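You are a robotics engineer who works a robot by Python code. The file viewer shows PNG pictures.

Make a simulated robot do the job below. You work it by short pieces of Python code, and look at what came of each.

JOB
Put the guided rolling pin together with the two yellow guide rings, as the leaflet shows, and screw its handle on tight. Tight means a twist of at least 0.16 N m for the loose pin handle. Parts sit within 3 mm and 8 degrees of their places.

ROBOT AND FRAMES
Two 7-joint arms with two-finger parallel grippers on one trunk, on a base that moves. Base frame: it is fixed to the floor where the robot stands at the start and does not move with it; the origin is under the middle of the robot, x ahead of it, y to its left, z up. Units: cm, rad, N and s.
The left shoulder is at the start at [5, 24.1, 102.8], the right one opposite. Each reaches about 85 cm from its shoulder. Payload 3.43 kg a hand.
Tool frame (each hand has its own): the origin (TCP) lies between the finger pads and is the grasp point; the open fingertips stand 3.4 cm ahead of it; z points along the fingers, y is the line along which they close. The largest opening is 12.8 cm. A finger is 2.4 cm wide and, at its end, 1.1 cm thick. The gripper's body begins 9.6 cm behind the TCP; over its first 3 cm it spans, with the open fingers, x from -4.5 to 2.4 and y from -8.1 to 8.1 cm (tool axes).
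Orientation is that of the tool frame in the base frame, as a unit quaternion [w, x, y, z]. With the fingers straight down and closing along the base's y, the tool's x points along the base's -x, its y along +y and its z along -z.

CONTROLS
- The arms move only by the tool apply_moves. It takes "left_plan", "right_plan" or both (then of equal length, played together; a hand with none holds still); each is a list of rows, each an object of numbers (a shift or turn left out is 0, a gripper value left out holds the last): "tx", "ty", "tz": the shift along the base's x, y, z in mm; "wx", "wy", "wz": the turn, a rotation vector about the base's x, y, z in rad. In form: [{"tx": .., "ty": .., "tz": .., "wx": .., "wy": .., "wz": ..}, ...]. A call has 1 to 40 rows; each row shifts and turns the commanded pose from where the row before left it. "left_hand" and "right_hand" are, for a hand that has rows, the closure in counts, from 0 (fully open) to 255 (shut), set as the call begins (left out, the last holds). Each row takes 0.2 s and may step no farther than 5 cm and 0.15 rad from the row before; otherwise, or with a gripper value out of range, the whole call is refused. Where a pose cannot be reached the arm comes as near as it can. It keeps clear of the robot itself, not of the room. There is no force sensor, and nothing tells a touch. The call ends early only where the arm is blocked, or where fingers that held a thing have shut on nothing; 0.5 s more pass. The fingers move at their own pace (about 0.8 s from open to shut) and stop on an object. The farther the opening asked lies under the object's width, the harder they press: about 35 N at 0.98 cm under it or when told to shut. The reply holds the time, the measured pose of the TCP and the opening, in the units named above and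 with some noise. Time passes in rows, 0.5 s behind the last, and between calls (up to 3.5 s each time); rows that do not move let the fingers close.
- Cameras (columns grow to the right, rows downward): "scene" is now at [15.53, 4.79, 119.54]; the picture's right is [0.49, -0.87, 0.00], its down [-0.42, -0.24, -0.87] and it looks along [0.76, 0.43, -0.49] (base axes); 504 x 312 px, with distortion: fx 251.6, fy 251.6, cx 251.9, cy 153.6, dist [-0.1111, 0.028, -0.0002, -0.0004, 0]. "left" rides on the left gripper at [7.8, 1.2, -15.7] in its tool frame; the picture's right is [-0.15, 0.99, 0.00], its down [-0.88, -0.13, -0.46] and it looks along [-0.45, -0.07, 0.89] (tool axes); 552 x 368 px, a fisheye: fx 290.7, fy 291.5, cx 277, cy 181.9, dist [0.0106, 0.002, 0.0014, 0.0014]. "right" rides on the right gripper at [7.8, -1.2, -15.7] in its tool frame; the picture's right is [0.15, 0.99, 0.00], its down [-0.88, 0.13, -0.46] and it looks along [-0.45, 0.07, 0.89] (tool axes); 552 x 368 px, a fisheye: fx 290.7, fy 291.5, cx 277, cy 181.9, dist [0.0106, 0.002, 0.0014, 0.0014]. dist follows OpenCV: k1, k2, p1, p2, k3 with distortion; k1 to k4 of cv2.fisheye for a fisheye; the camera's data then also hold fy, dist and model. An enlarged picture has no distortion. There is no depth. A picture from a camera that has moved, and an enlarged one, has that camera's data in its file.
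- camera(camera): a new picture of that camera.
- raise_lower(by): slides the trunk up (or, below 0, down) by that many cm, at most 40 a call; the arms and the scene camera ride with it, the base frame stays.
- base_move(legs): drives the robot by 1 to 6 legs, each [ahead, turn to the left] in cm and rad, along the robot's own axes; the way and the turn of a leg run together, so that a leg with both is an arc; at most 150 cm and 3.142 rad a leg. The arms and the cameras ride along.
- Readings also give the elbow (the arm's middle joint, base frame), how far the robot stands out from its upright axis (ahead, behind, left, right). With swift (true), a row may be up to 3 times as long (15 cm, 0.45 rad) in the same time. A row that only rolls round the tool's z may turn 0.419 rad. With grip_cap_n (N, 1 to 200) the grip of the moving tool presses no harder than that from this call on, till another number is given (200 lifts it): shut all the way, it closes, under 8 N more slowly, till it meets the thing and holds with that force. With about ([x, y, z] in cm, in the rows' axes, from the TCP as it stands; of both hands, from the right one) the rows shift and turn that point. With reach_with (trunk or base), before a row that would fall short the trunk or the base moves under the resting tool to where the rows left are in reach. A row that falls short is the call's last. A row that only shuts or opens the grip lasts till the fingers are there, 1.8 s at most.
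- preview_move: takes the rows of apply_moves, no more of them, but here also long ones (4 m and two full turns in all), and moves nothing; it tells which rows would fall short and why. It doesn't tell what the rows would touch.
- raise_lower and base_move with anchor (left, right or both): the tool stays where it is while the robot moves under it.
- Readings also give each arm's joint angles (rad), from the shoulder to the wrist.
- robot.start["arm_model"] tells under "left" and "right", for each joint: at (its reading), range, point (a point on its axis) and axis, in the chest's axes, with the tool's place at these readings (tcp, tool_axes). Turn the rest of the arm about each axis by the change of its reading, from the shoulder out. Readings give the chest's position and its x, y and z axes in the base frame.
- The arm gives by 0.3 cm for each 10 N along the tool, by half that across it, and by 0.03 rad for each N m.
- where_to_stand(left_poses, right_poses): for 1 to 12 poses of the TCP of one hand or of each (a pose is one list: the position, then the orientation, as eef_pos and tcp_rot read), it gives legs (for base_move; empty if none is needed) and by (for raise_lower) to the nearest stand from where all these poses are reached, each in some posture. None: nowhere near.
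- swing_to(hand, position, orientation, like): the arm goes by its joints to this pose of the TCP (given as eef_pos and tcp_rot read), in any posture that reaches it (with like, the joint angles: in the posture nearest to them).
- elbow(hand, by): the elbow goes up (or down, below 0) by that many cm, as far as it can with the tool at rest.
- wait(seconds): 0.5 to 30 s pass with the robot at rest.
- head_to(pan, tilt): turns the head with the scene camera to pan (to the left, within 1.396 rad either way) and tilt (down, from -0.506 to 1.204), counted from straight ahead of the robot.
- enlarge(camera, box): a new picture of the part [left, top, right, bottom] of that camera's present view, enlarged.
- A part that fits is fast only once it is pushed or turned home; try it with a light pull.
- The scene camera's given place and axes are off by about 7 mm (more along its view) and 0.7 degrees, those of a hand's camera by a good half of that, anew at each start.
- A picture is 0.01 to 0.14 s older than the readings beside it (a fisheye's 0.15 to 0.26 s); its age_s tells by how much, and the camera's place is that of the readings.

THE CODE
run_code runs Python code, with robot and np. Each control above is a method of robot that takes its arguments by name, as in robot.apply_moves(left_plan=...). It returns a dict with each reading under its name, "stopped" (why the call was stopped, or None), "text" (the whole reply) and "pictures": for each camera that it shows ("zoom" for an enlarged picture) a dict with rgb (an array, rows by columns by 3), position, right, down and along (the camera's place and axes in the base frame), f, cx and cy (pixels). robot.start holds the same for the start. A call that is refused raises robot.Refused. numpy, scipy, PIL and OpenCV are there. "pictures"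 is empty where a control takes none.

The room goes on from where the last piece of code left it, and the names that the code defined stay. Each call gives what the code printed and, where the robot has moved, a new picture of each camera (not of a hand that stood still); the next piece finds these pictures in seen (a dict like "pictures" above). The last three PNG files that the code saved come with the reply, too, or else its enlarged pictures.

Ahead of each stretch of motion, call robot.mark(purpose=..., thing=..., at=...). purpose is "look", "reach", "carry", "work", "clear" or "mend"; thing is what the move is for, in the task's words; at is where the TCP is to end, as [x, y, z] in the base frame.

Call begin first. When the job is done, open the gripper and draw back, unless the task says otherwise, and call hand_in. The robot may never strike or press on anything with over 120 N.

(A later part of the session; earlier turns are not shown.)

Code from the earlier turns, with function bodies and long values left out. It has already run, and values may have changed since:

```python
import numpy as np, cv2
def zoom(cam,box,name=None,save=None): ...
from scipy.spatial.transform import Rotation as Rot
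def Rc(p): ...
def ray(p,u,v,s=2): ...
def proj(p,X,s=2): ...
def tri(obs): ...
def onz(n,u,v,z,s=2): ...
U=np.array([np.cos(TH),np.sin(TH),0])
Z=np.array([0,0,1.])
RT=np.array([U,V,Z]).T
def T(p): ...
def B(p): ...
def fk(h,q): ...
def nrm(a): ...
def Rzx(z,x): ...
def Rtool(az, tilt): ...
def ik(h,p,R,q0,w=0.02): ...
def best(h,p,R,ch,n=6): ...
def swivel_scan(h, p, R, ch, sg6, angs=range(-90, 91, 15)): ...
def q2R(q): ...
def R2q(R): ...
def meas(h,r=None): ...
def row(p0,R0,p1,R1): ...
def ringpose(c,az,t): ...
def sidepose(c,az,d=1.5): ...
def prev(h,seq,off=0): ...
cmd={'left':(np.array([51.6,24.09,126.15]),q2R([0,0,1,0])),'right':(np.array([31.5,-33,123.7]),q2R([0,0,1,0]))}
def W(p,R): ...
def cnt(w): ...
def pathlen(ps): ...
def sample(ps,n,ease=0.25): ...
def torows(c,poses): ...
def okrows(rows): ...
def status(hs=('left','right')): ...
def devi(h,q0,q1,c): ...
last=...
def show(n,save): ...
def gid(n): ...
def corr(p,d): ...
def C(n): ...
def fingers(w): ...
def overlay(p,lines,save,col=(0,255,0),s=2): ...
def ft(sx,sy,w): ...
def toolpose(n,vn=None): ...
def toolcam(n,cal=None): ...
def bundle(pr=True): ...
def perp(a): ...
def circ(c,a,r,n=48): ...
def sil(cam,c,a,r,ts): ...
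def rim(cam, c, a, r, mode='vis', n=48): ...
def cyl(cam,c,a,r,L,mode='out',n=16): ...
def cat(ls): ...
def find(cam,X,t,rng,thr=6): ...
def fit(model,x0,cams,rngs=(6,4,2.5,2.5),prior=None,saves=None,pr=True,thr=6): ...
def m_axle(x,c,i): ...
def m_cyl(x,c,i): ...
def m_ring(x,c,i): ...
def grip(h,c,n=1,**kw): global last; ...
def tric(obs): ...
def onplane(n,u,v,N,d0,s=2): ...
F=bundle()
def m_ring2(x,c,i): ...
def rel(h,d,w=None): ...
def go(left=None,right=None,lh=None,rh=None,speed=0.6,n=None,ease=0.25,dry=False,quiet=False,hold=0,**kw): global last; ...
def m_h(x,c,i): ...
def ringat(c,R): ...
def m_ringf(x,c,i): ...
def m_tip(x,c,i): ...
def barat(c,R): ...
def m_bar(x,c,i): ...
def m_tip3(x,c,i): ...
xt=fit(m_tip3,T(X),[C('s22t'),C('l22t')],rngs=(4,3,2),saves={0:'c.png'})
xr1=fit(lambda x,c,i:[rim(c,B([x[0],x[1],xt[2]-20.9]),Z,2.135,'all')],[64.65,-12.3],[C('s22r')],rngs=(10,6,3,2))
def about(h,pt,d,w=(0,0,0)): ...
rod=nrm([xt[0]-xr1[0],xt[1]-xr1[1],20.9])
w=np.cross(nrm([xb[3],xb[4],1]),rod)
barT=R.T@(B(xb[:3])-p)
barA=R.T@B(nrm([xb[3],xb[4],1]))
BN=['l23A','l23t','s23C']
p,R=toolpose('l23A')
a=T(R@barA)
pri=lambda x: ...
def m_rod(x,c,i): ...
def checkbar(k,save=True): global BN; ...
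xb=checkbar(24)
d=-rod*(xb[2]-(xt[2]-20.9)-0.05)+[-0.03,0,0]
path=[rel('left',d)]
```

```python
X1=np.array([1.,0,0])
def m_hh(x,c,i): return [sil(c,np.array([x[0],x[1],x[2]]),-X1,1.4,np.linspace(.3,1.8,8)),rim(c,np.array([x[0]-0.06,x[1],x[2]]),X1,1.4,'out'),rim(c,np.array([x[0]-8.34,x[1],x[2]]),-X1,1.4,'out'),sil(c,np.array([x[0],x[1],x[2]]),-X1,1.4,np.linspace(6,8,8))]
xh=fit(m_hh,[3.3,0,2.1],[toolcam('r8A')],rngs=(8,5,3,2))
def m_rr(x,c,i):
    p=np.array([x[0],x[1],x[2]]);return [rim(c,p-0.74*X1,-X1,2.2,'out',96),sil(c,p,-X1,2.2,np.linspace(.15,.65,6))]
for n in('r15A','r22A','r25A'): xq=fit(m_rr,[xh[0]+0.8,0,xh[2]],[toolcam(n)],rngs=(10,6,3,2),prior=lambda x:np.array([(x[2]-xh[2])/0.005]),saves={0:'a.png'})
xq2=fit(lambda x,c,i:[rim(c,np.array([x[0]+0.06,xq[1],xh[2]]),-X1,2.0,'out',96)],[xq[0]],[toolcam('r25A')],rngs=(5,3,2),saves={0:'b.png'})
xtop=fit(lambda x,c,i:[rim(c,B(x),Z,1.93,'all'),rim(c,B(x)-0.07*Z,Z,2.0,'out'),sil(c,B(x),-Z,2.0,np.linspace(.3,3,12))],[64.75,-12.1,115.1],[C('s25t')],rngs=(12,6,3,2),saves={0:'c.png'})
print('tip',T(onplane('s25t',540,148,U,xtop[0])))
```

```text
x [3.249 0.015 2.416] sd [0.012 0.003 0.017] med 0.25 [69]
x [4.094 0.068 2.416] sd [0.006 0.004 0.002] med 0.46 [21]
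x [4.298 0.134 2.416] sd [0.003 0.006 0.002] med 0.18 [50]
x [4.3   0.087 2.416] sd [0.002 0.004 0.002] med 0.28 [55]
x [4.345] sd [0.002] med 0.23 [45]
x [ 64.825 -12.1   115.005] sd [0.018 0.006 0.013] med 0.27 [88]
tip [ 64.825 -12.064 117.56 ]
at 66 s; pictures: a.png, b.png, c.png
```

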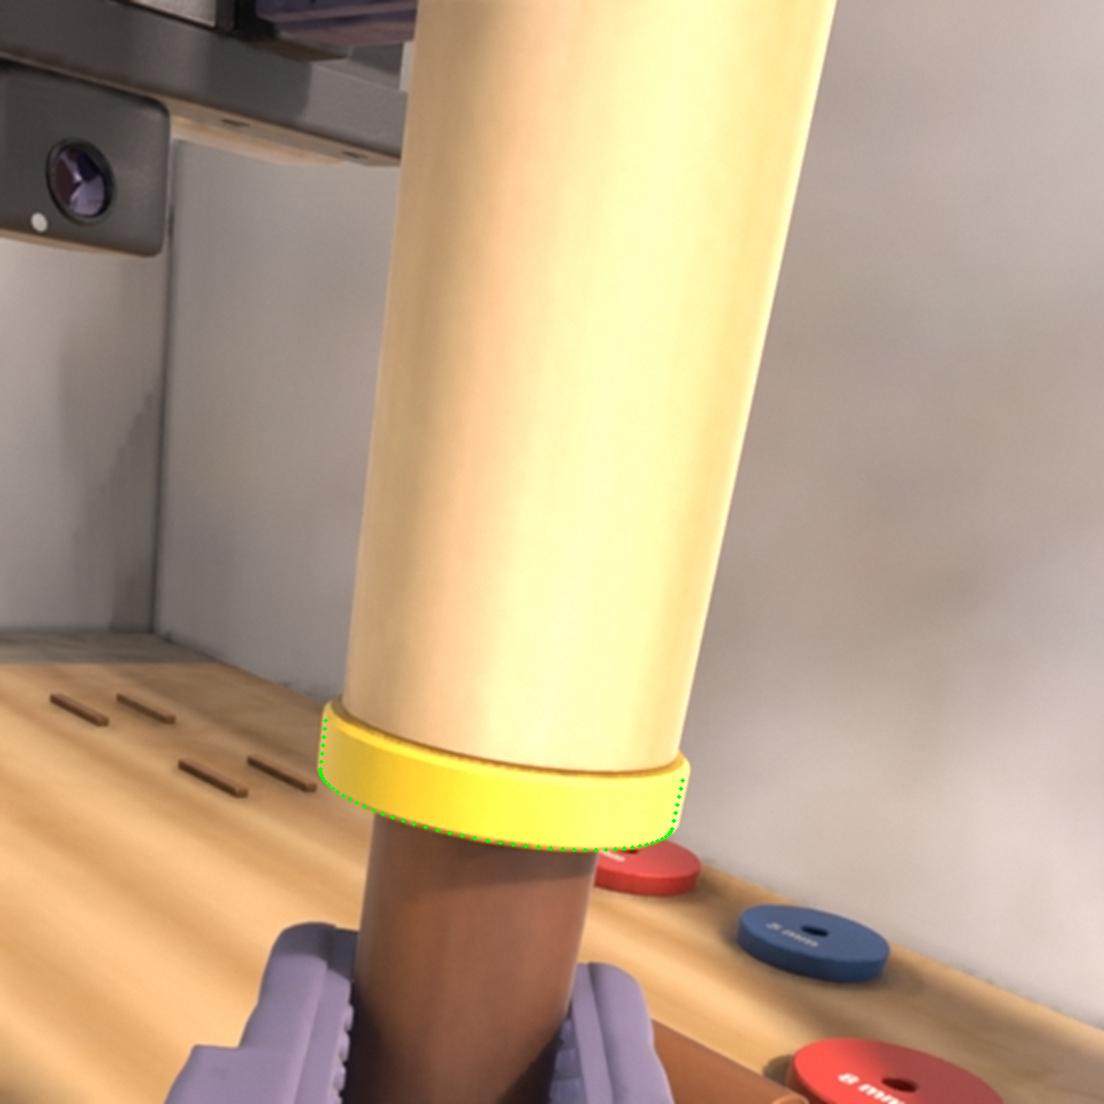

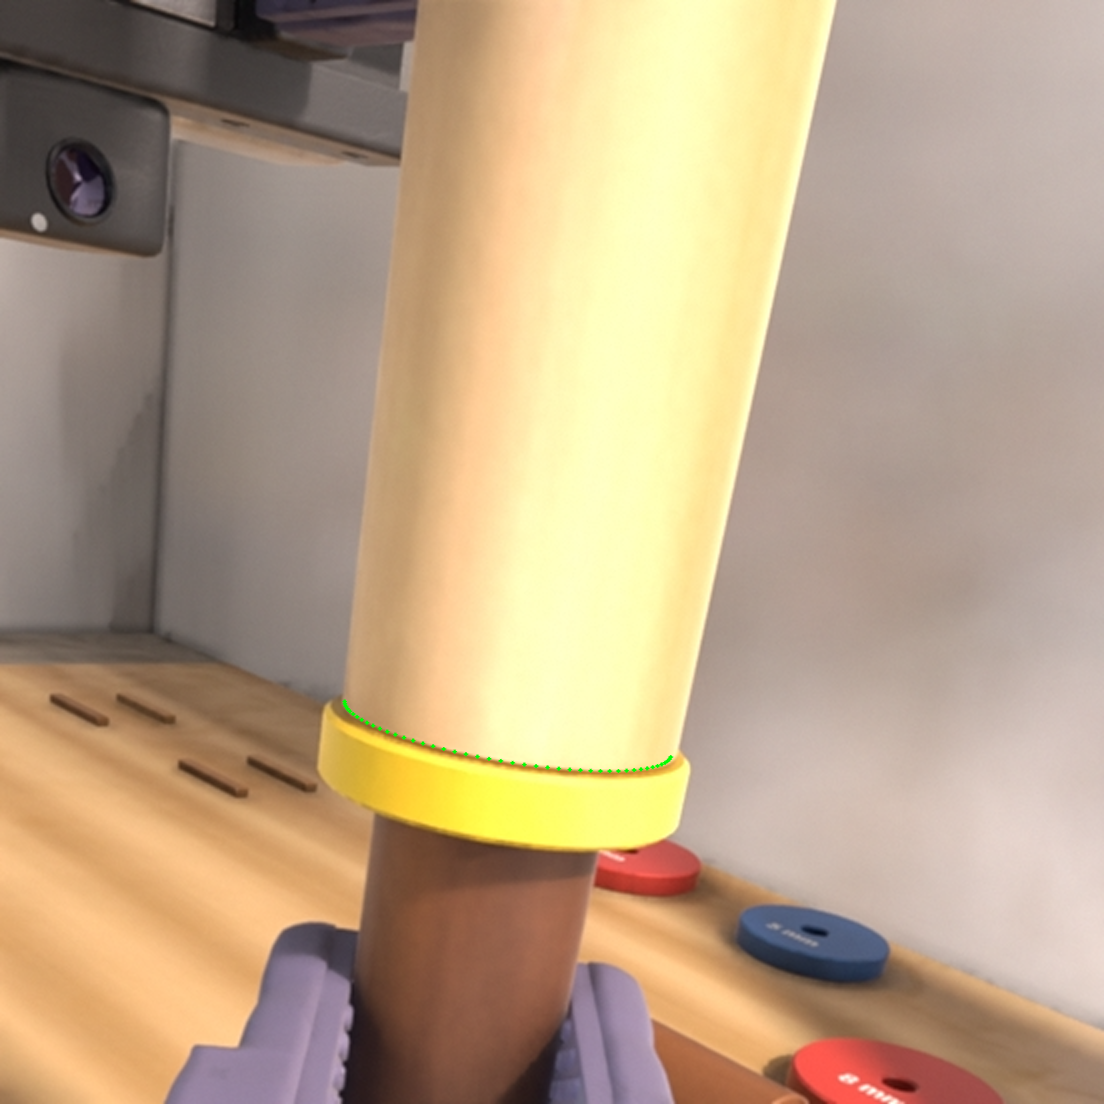

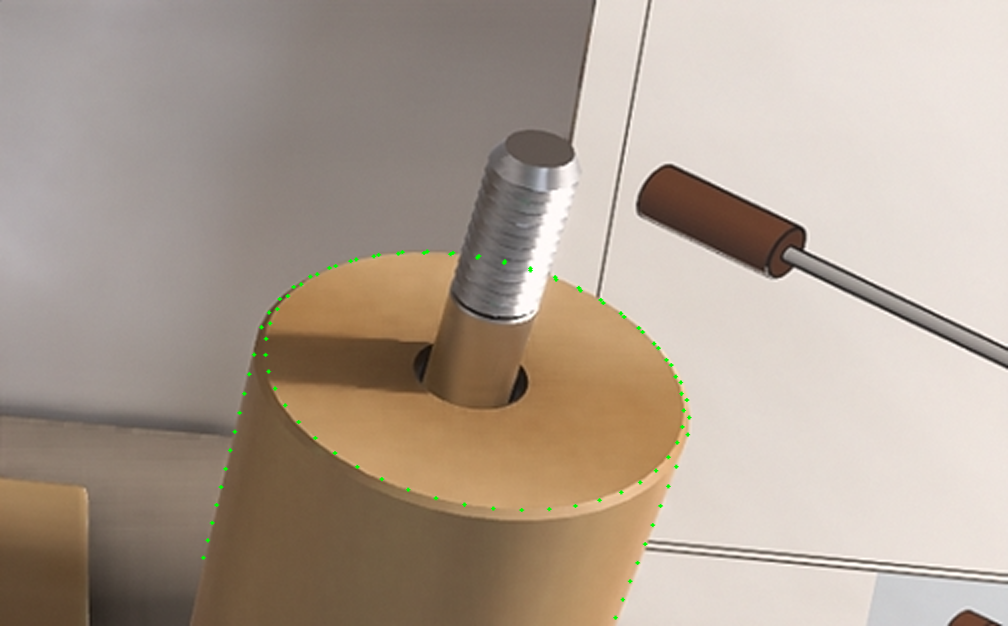

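```python
print('thread start',T(onplane('s25t',493,297,U,xtop[0])))
xq=fit(m_rr,[4.3,0.05,2.1],[toolcam('r15A')],rngs=(12,6,3,2))
xh2=fit(lambda x,c,i:m_hh(x,c,i)[:2],[3.35,0,xq[2]],[toolcam('r8A')],rngs=(8,5,3,2),prior=lambda x:np.array([(x[2]-xq[2])/0.002]))
yB=T(F['yB']);Ry=Rtool(-70,8)
pr2=np.array([yB[0],yB[1],85.24+0.08])-Ry@[-1.2,0,3.4]-0.9*np.array([np.cos(np.radians(-70)),np.sin(np.radians(-70)),0]);print(yB,pr2)
swivel_scan('left',pr2,Ry,T(last['chest position']),-1,[-40,-20,0,20]);swivel_scan('left',pr2+[-1,-4,8],Ry,T(last['chest position']),-1,[-40,-20,0,20])
path=[rel('left',[0.5,7,0]),W(np.array([75,17,101]),Rtool(-85,42)),W(pr2+[0.3,-1.5,5.5],Rtool(-71,10)),W(pr2+[0,0,1.3],Ry)]
po=go(left=path,dry=True,speed=0.55,ease=0.3)['left']
for p,R in po[::3]:
    print(np.round(T(p),1),'wrist',np.round(T(p-23.6*R[:,2]),1),end='');swivel_scan('left',T(p),RT.T@R,T(last['chest position']),-1,[0])
```

```text
thread start [ 64.825 -12.072 115.912]
x [4.413 0.091 2.019] sd [0.006 0.003 0.02 ] med 0.33 [56]
x [3.275 0.011 2.019] sd [0.008 0.005 0.001] med 0.45 [31]
[74.357 36.692 86.05 ] [74.294 36.866 88.854]
    -40 [ 0.6   0.89 -0.24  1.47  1.07 -1.85  2.04] m 0.15 j6 E [ 44.  41. 103.]
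    -20 [ 0.78  1.1  -0.66  1.47  1.34 -1.63  2.12] m 0.37 j6 E [ 44.  44. 109.]
      0 [ 1.28  1.22 -1.38  1.47  1.6  -1.4   2.15] m 0.61 j6 E [ 44.  45. 115.]
     20 [ 1.89  1.17 -2.22  1.47  1.87 -1.16  2.11] m 0.34 j3 E [ 45.  45. 122.]
    -40 [ 0.76  0.93 -0.31  1.63  1.21 -2.01  2.25] m -0.00 j6 E [ 46.  41. 106.]
    -20 [ 1.01  1.15 -0.78  1.63  1.46 -1.76  2.31] m 0.25 j6 E [ 44.  44. 112.]
      0 [ 1.65  1.24 -1.62  1.63  1.7  -1.5   2.31] m 0.51 j6 E [ 44.  45. 119.]
     20 [ 2.25  1.13 -2.43  1.63  1.95 -1.25  2.24] m 0.14 j3 E [ 44.  44. 127.]
23 every row is in reach
[ 64.8 -10.1 105.9] wrist [ 66.   13.4 105.6]      0 [ 1.25  0.88 -1.62  1.98 -3.08 -0.52  1.15] m -0.22 j5 E [ 52.  39. 112.]
[ 65.   -5.9 105.9] wrist [ 66.2  17.7 105.6]      0 [ 1.2   0.99 -1.55  1.98  3.12 -0.64  1.23] m -0.26 j5 E [ 49.  42. 112.]
[ 66.9   1.6 105.6] wrist [ 67.4  24.8 109.6]      0 [ 1.22  1.16 -1.44  1.95  2.83 -0.8   1.56] m 0.04 j5 E [ 45.  44. 114.]
[ 72.    9.1 103.6] wrist [ 71.5  29.7 115.1]      0 [ 1.43  1.18 -1.5   1.76  2.51 -1.02  1.86] m 0.36 j5 E [ 45.  45. 117.]
[ 75.   17.1 101. ] wrist [ 73.6  32.8 118.6]      0 [ 1.57  1.16 -1.57  1.63  2.22 -1.21  2.  ] m 0.64 j5 E [ 46.  44. 119.]
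[74.9 28.4 98.1] wrist [ 73.1  37.8 119.6]      0 [ 1.62  1.23 -1.6   1.55  1.96 -1.39  2.09] m 0.62 j6 E [ 44.  45. 119.]
[74.6 35.4 94.3] wrist [ 73.3  39.3 117.5]      0 [ 1.52  1.24 -1.54  1.51  1.7  -1.46  2.16] m 0.55 j6 E [ 44.  45. 118.]
[74.3 36.8 90.4] wrist [ 73.2  39.9 113.8]      0 [ 1.35  1.23 -1.42  1.48  1.62 -1.42  2.15] m 0.59 j6 E [ 44.  45. 116.]
at 66 s; pictures: scene
```

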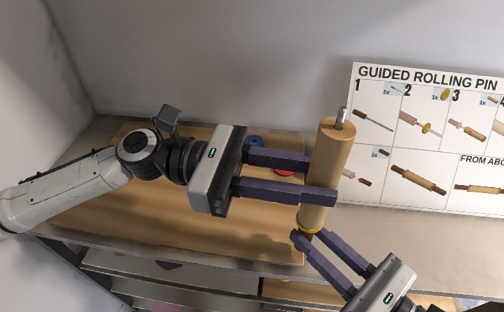

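```python
zoom('right',[200,0,360,250],'r25B')
def m_h3(x,c,i):
    p=np.array(x[:3]);return [sil(c,p,-X1,1.4,np.r_[np.linspace(.3,1.8,8),np.linspace(6,8,8)]),rim(c,p-8.35*X1,-X1,1.4,'out')]+([rim(c,p,X1,1.345,'all')] if top else [])
top=True
for n in('r7A','r8A'): xh=fit(m_h3,[3.5,0,2.05],[toolcam(n)],rngs=(8,5,3,2),saves={0:'a.png'})
top=False
for n in('r8A','r17A','r22A','r25B'): x_=fit(m_h3,xh,[toolcam(n)],rngs=(5,3,2),prior=lambda x:np.array([(x[2]-xh[2])/0.002]))
for n in('r14A','r15A','r17A','r25A','r25B'): x_=fit(m_rr,[4.4,0.05,2.05],[toolcam(n)],rngs=(8,5,3,2))
overlay(toolcam('r25B'),[circ(xh,X1,1.4)[0],circ(xh-8.4*X1,X1,1.4)[0],circ(xh+0.06*X1,X1,2.2)[0],circ(xh+0.74*X1,X1,2.2)[0]],'b.png')
show('l22B','c.png')
```

```text
x [ 3.501 -0.005  2.084] sd [0.007 0.003 0.014] med 0.17 [82]
x [3.519 0.003 2.097] sd [0.006 0.003 0.013] med 0.27 [92]
x [3.516 0.005 2.098] sd [0.006 0.003 0.001] med 0.25 [55]
x [ 3.495 -0.004  2.098] sd [0.006 0.004 0.001] med 0.24 [55]
x [3.494 0.    2.098] sd [0.006 0.003 0.001] med 0.24 [55]
x [3.493 0.003 2.098] sd [0.006 0.003 0.001] med 0.24 [55]
x [ 4.631 -0.036  1.253] sd [0.023 0.014 0.083] med 0.16 [41]
x [4.413 0.091 2.02 ] sd [0.006 0.003 0.02 ] med 0.36 [56]
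x [4.414 0.089 2.018] sd [0.011 0.004 0.035] med 0.24 [56]
x [4.422 0.077 2.017] sd [0.008 0.003 0.026] med 0.22 [56]
x [4.423 0.071 2.018] sd [0.01  0.004 0.033] med 0.21 [56]
at 66 s; pictures: a.png, b.png, c.png
```

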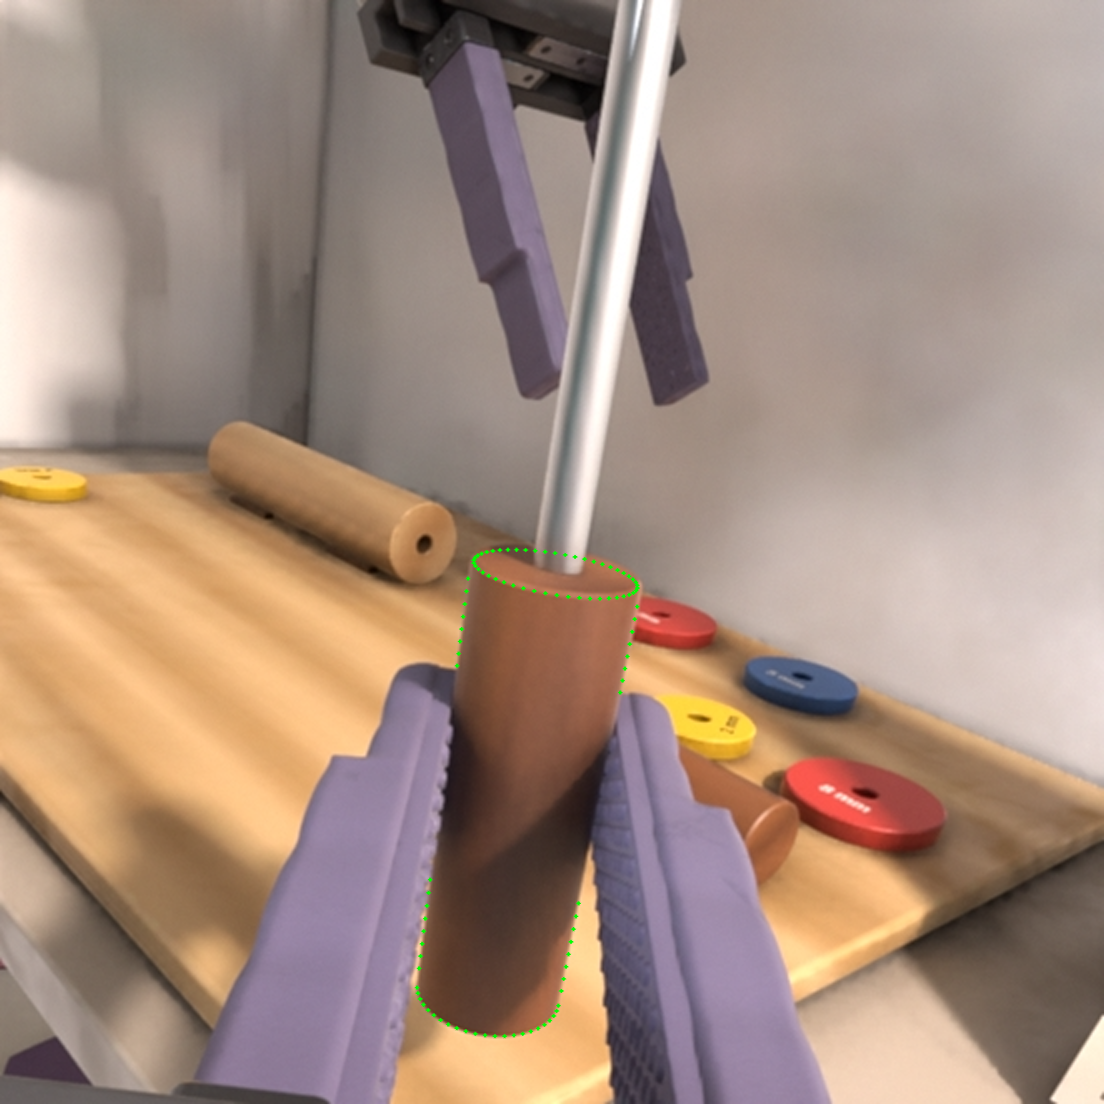

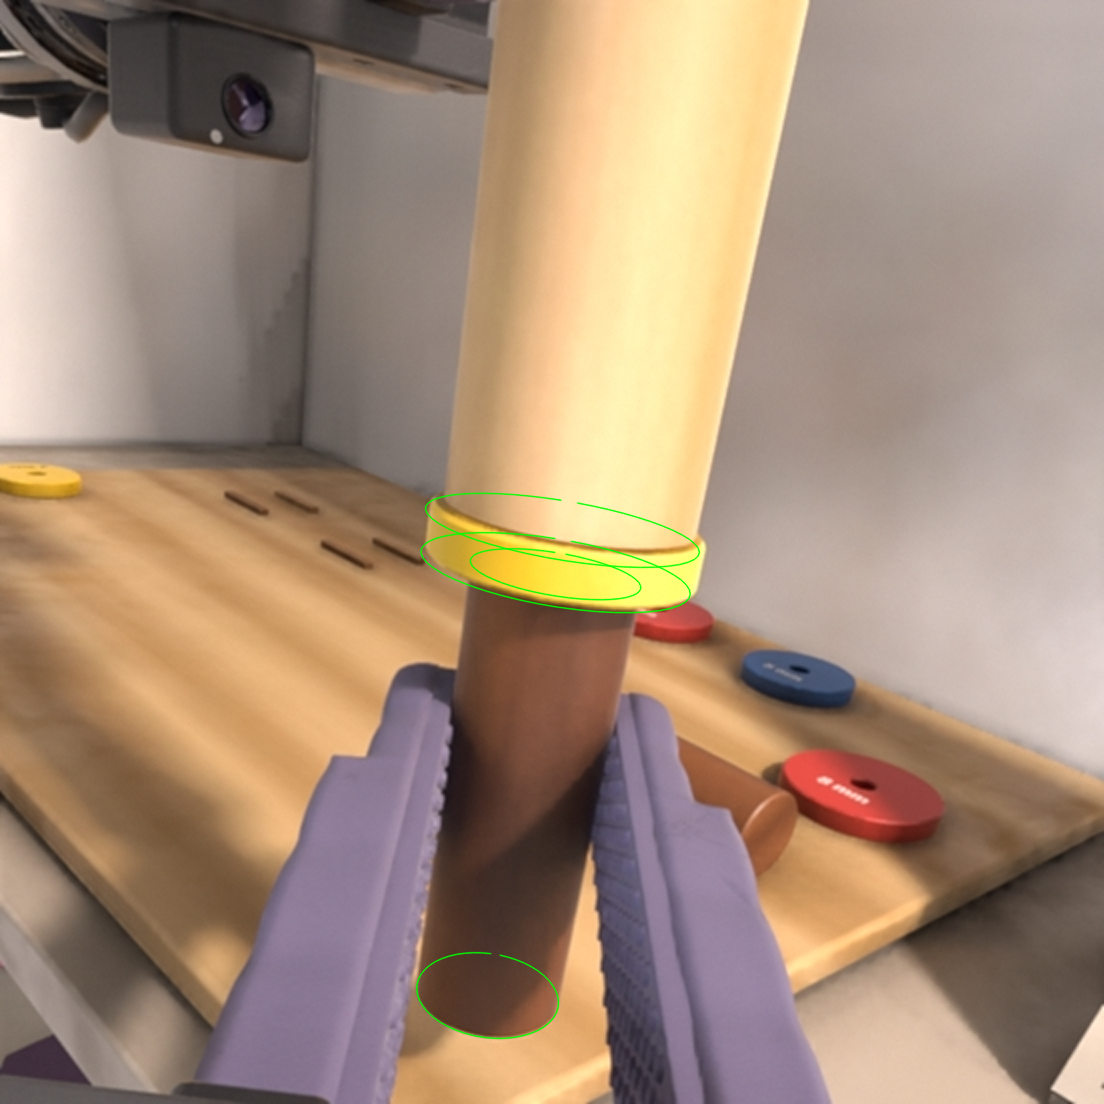

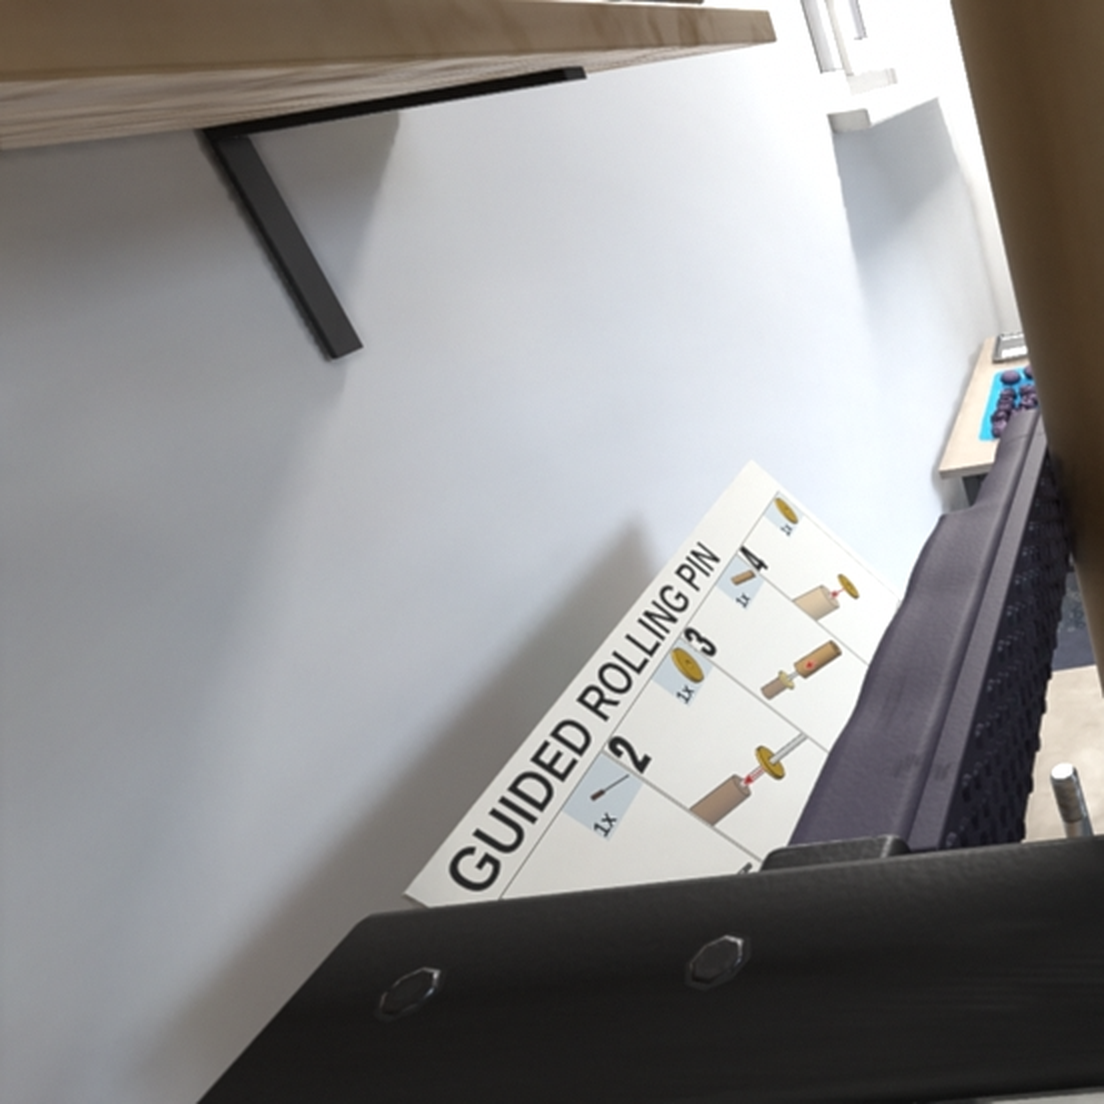

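```python
Ry=Rtool(-80,8)
pr2=np.array([yB[0],yB[1],85.24+0.08])-Ry@[-1.2,0,3.4]-0.9*np.array([np.cos(np.radians(-80)),np.sin(np.radians(-80)),0])
robot.mark(purpose='clear',thing='the pin barrel',at=list(rel('left',[0.5,7,0])[0]))
grip('left',cnt(6.4))
path=[rel('left',[0.6,6,0]),W(np.array([77,17,101]),Rtool(-88,42)),W(pr2+[0.3,-1.5,5.5],Rtool(-81,10)),W(pr2+[0,0,1.3],Ry)]
robot.mark(purpose='reach',thing='the second yellow guide ring',at=list(B(pr2)))
if last['left_grip_width']>6 and go(left=path,speed=0.55,ease=0.3,hold=2):
    zoom('left',[200,100,360,240],'l26A','a.png');zoom('scene',[55,135,145,205],'s26A','b.png');zoom('right',[120,50,200,125],'r26A','c.png');zoom('scene',[305,95,375,150],'s26t')
```

```text
t 66.6 stopped None chest [ 26.741  -7.347 118.58 ]
left tcp [ 64.774 -10.496 105.93 ] err [ 0.012 -0.087 -0.012] [-0.002 -0.001 -0.005] grip 6.41 
   q [0.745, 0.771, -0.995, 1.97, 2.429, -0.651, 1.792] elbow [ 48.335  37.172 102.04 ]
left joints allow a turn about the tool's z of [5.236, -1.571]
t 71.5 stopped None chest [ 26.541  -7.454 118.7  ]
left tcp [74.551 36.689 90.23 ] err [ 0.226 -0.186  0.076] [0.004 0.005 0.   ] grip 6.41 
   q [1.223, 1.19, -1.255, 1.436, 1.571, -1.496, 1.965] elbow [ 44.397  44.704 114.81 ]
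left joints allow a turn about the tool's z of [4.887, -1.047]
at 72 s; pictures: scene, right, left, a.png, b.png, c.png
```

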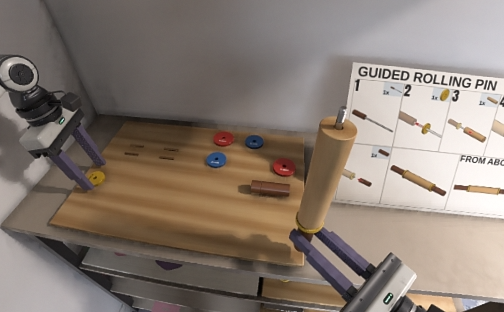

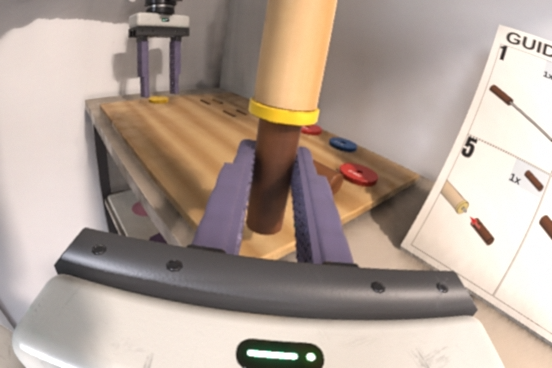

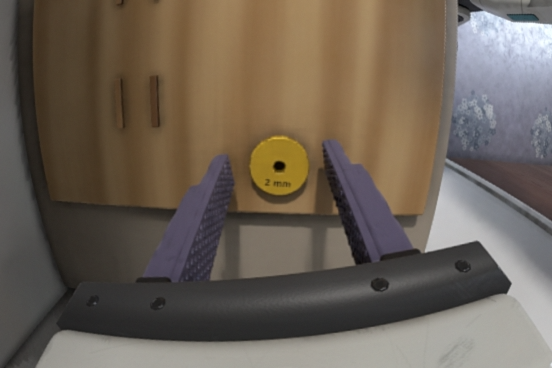

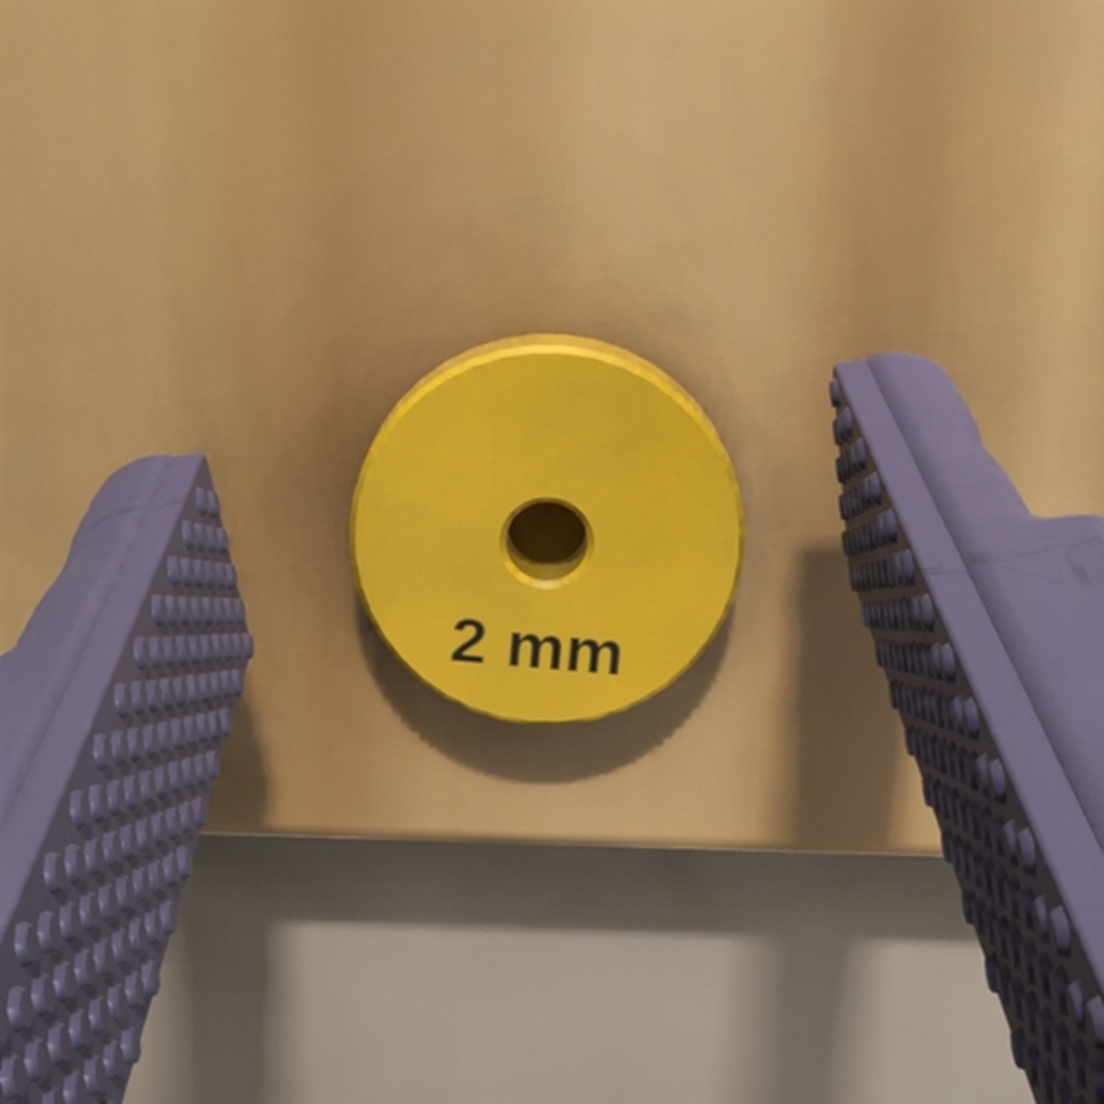

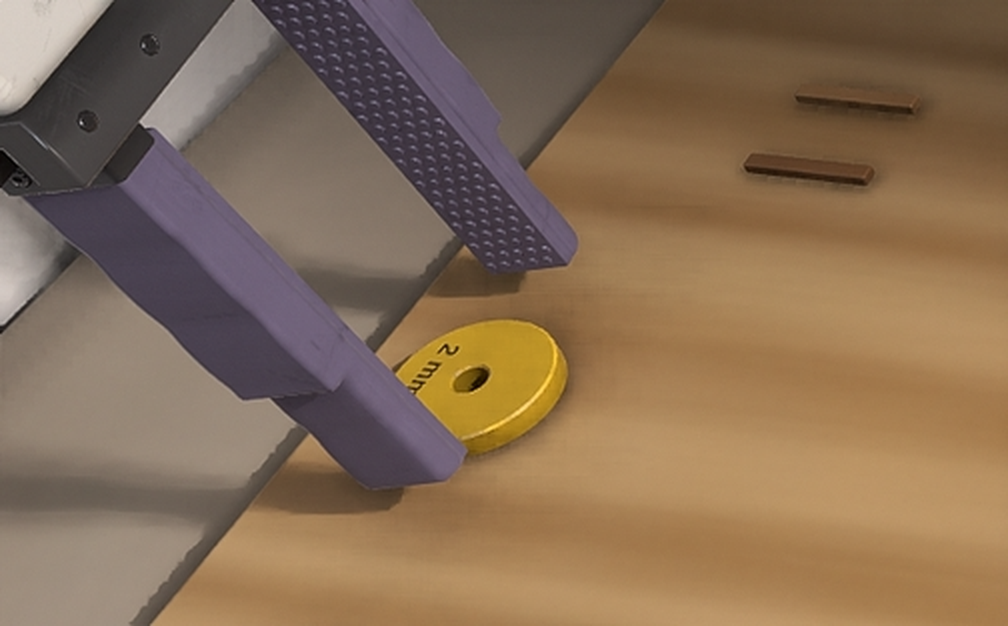

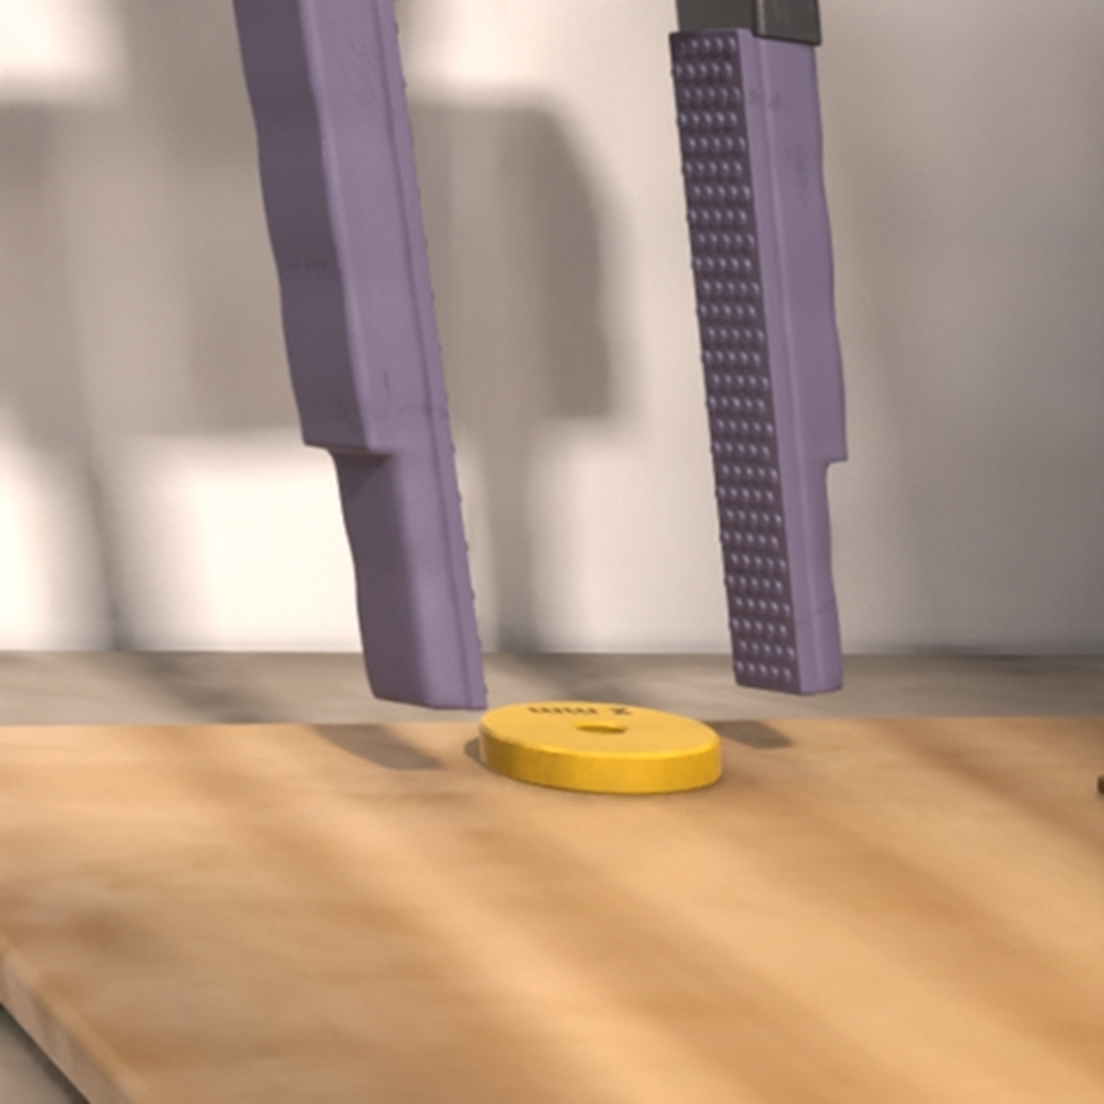

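```python
x=fit(lambda x,c,i:[rim(c,B(x),Z,2.135,'all'),rim(c,B(x),Z,0.52,'all',24)],T(onplane('l26A',547,542,Z,86.05)),[C('l26A')],rngs=(4,3,2))
p,R=toolpose('l26A');cor=T(p+R@[-1.2,0,3.4]);print('corner',cor,'ring in tool',R.T@(B(x)-p),T(tric([('l26A',547,542),('s26A',470,378)])[0]))
dz=-(cor[2]-85.24-0.08);print(dz)
assert -1.55<dz<-1.1
go(left=[rel('left',[-0.1,0,dz])],n=3)
grip('left',255,n=3,grip_cap_n=22)
zoom('left',[200,100,360,240],'l27A','a.png');zoom('right',[120,50,200,125],'r27A','b.png')
p,R=toolpose('l27A');x=fit(lambda x,c,i:[rim(c,B(x),Z,2.135,'all'),rim(c,B(x),Z,0.52,'all',24)],x,[C('l27A')],rngs=(10,6,3,2));ringT=R.T@(B(x)-p);print(ringT)
show('s26t','c.png')
```

```text
x [74.406 36.735 86.155] sd [0.002 0.005 0.016] med 0.19 [67]
corner [74.372 37.343 86.73 ] ring in tool [-0.678  0.069  4.051] [74.396 36.766 86.009]
-1.4095509199799192
t 72.4 stopped None chest [ 26.538  -7.463 118.7  ]
left tcp [74.269 36.723 88.89 ] err [ 0.044 -0.151  0.146] [0.003 0.001 0.   ] grip 6.41 
   q [1.194, 1.192, -1.26, 1.436, 1.567, -1.461, 1.96] elbow [ 44.056  44.652 114.49 ]
left joints allow a turn about the tool's z of [4.887, -1.047]
t 74.2 stopped None chest [ 26.541  -7.454 118.7  ]
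left tcp [74.269 36.723 88.89 ] err [ 0.044 -0.151  0.146] [0.003 0.001 0.   ] grip 4.2 
   q [1.194, 1.192, -1.26, 1.438, 1.566, -1.461, 1.963] elbow [ 44.056  44.652 114.49 ]
left joints allow a turn about the tool's z of [4.887, -1.047]
x [74.337 36.891 86.064] sd [0.002 0.005 0.016] med 0.2 [65]
[-0.435  0.008  2.711]
at 74 s; pictures: scene, left, a.png, b.png, c.png
```

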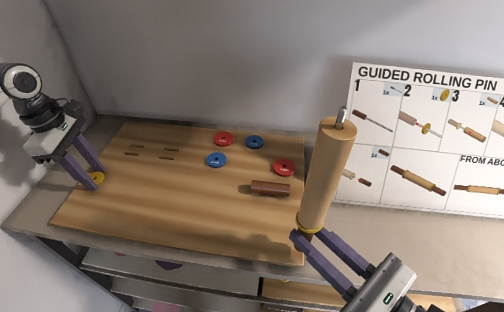

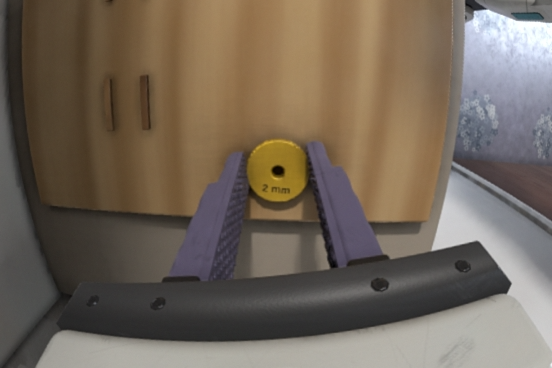

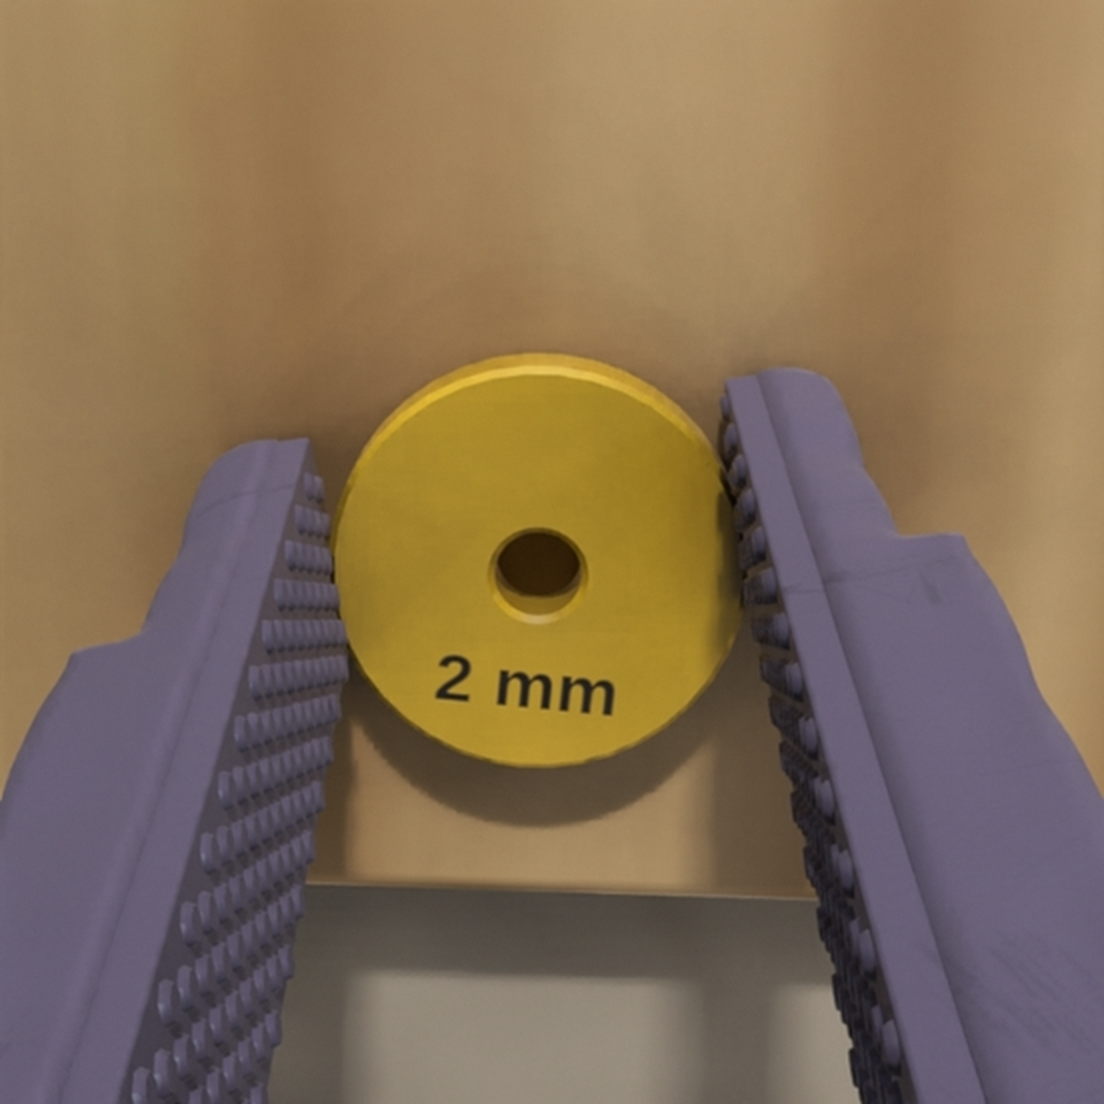

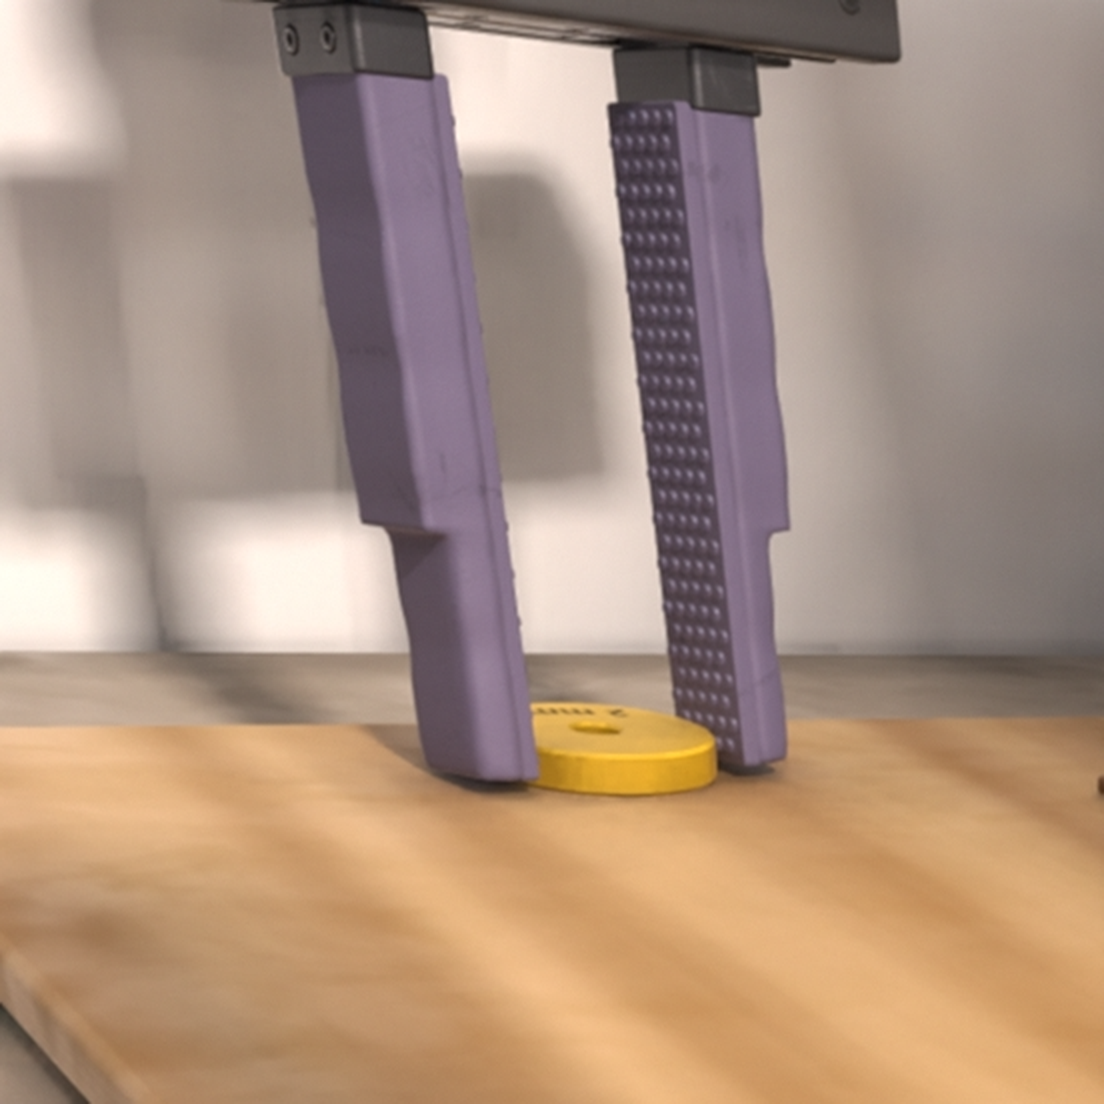

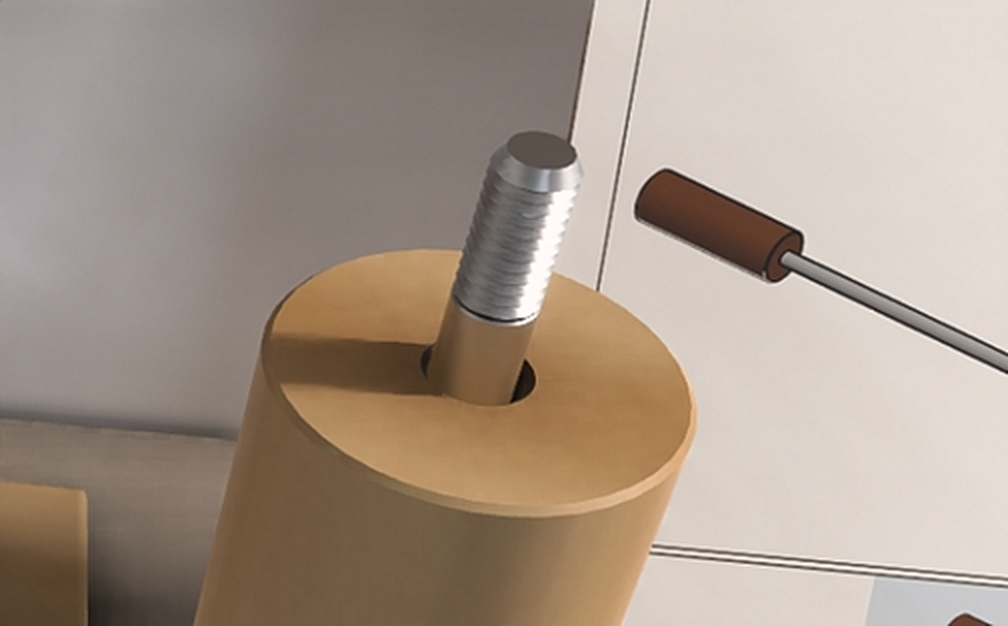

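```python
tip=T(onplane('s26t',543,150,Z,117.72));print(tip)
Ri=Rtool(-93,8)
path=[rel('left',[-0.5,-0.5,5]),ringat([66.5,12,112],Rtool(-88,8)),ringat(tip+[0,4,3.2],Ri),ringat(tip+[0,0,1.4],Ri)]
po=go(left=path,dry=True,speed=0.5,ease=0.3)['left']
print(np.round([T(p+R@ringT) for p,R in po[::2]],1))
robot.mark(purpose='carry',thing='the second yellow guide ring',at=list(ringat(tip-[0,0,1.7],Ri)[0]))
if go(left=path,speed=0.5,ease=0.3,hold=3):
    zoom('left',[232,125,324,215],'l28A','a.png');zoom('scene',[295,65,395,150],'s28A','b.png')
```

```text
[ 64.728 -12.056 117.72 ]
26 every row is in reach
[[ 74.2  36.9  86.2]
 [ 74.   36.8  88.1]
 [ 73.6  36.3  91.5]
 [ 72.7  34.4  95.7]
 [ 71.   29.9 100.6]
 [ 69.1  23.8 105.1]
 [ 67.4  17.1 109. ]
 [ 66.4  11.  112.6]
 [ 65.6   4.7 116.4]
 [ 65.   -1.8 119.6]
 [ 64.7  -6.9 120.9]
 [ 64.7 -10.2 120.2]
 [ 64.7 -11.8 119.2]]
t 80.1 stopped None chest [ 26.541  -7.454 118.7  ]
left tcp [ 64.873 -12.293 122.1  ] err [ 0.139 -0.184  0.235] [-0.002 -0.001 -0.   ] grip 4.2 
   q [2.234, 0.129, -1.553, 1.363, 2.248, -1.656, 2.836] elbow [ 56.023  18.829 137.75 ]
left joints allow a turn about the tool's z of [5.934, -0.524]
at 80 s; pictures: scene, left, a.png, b.png
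```

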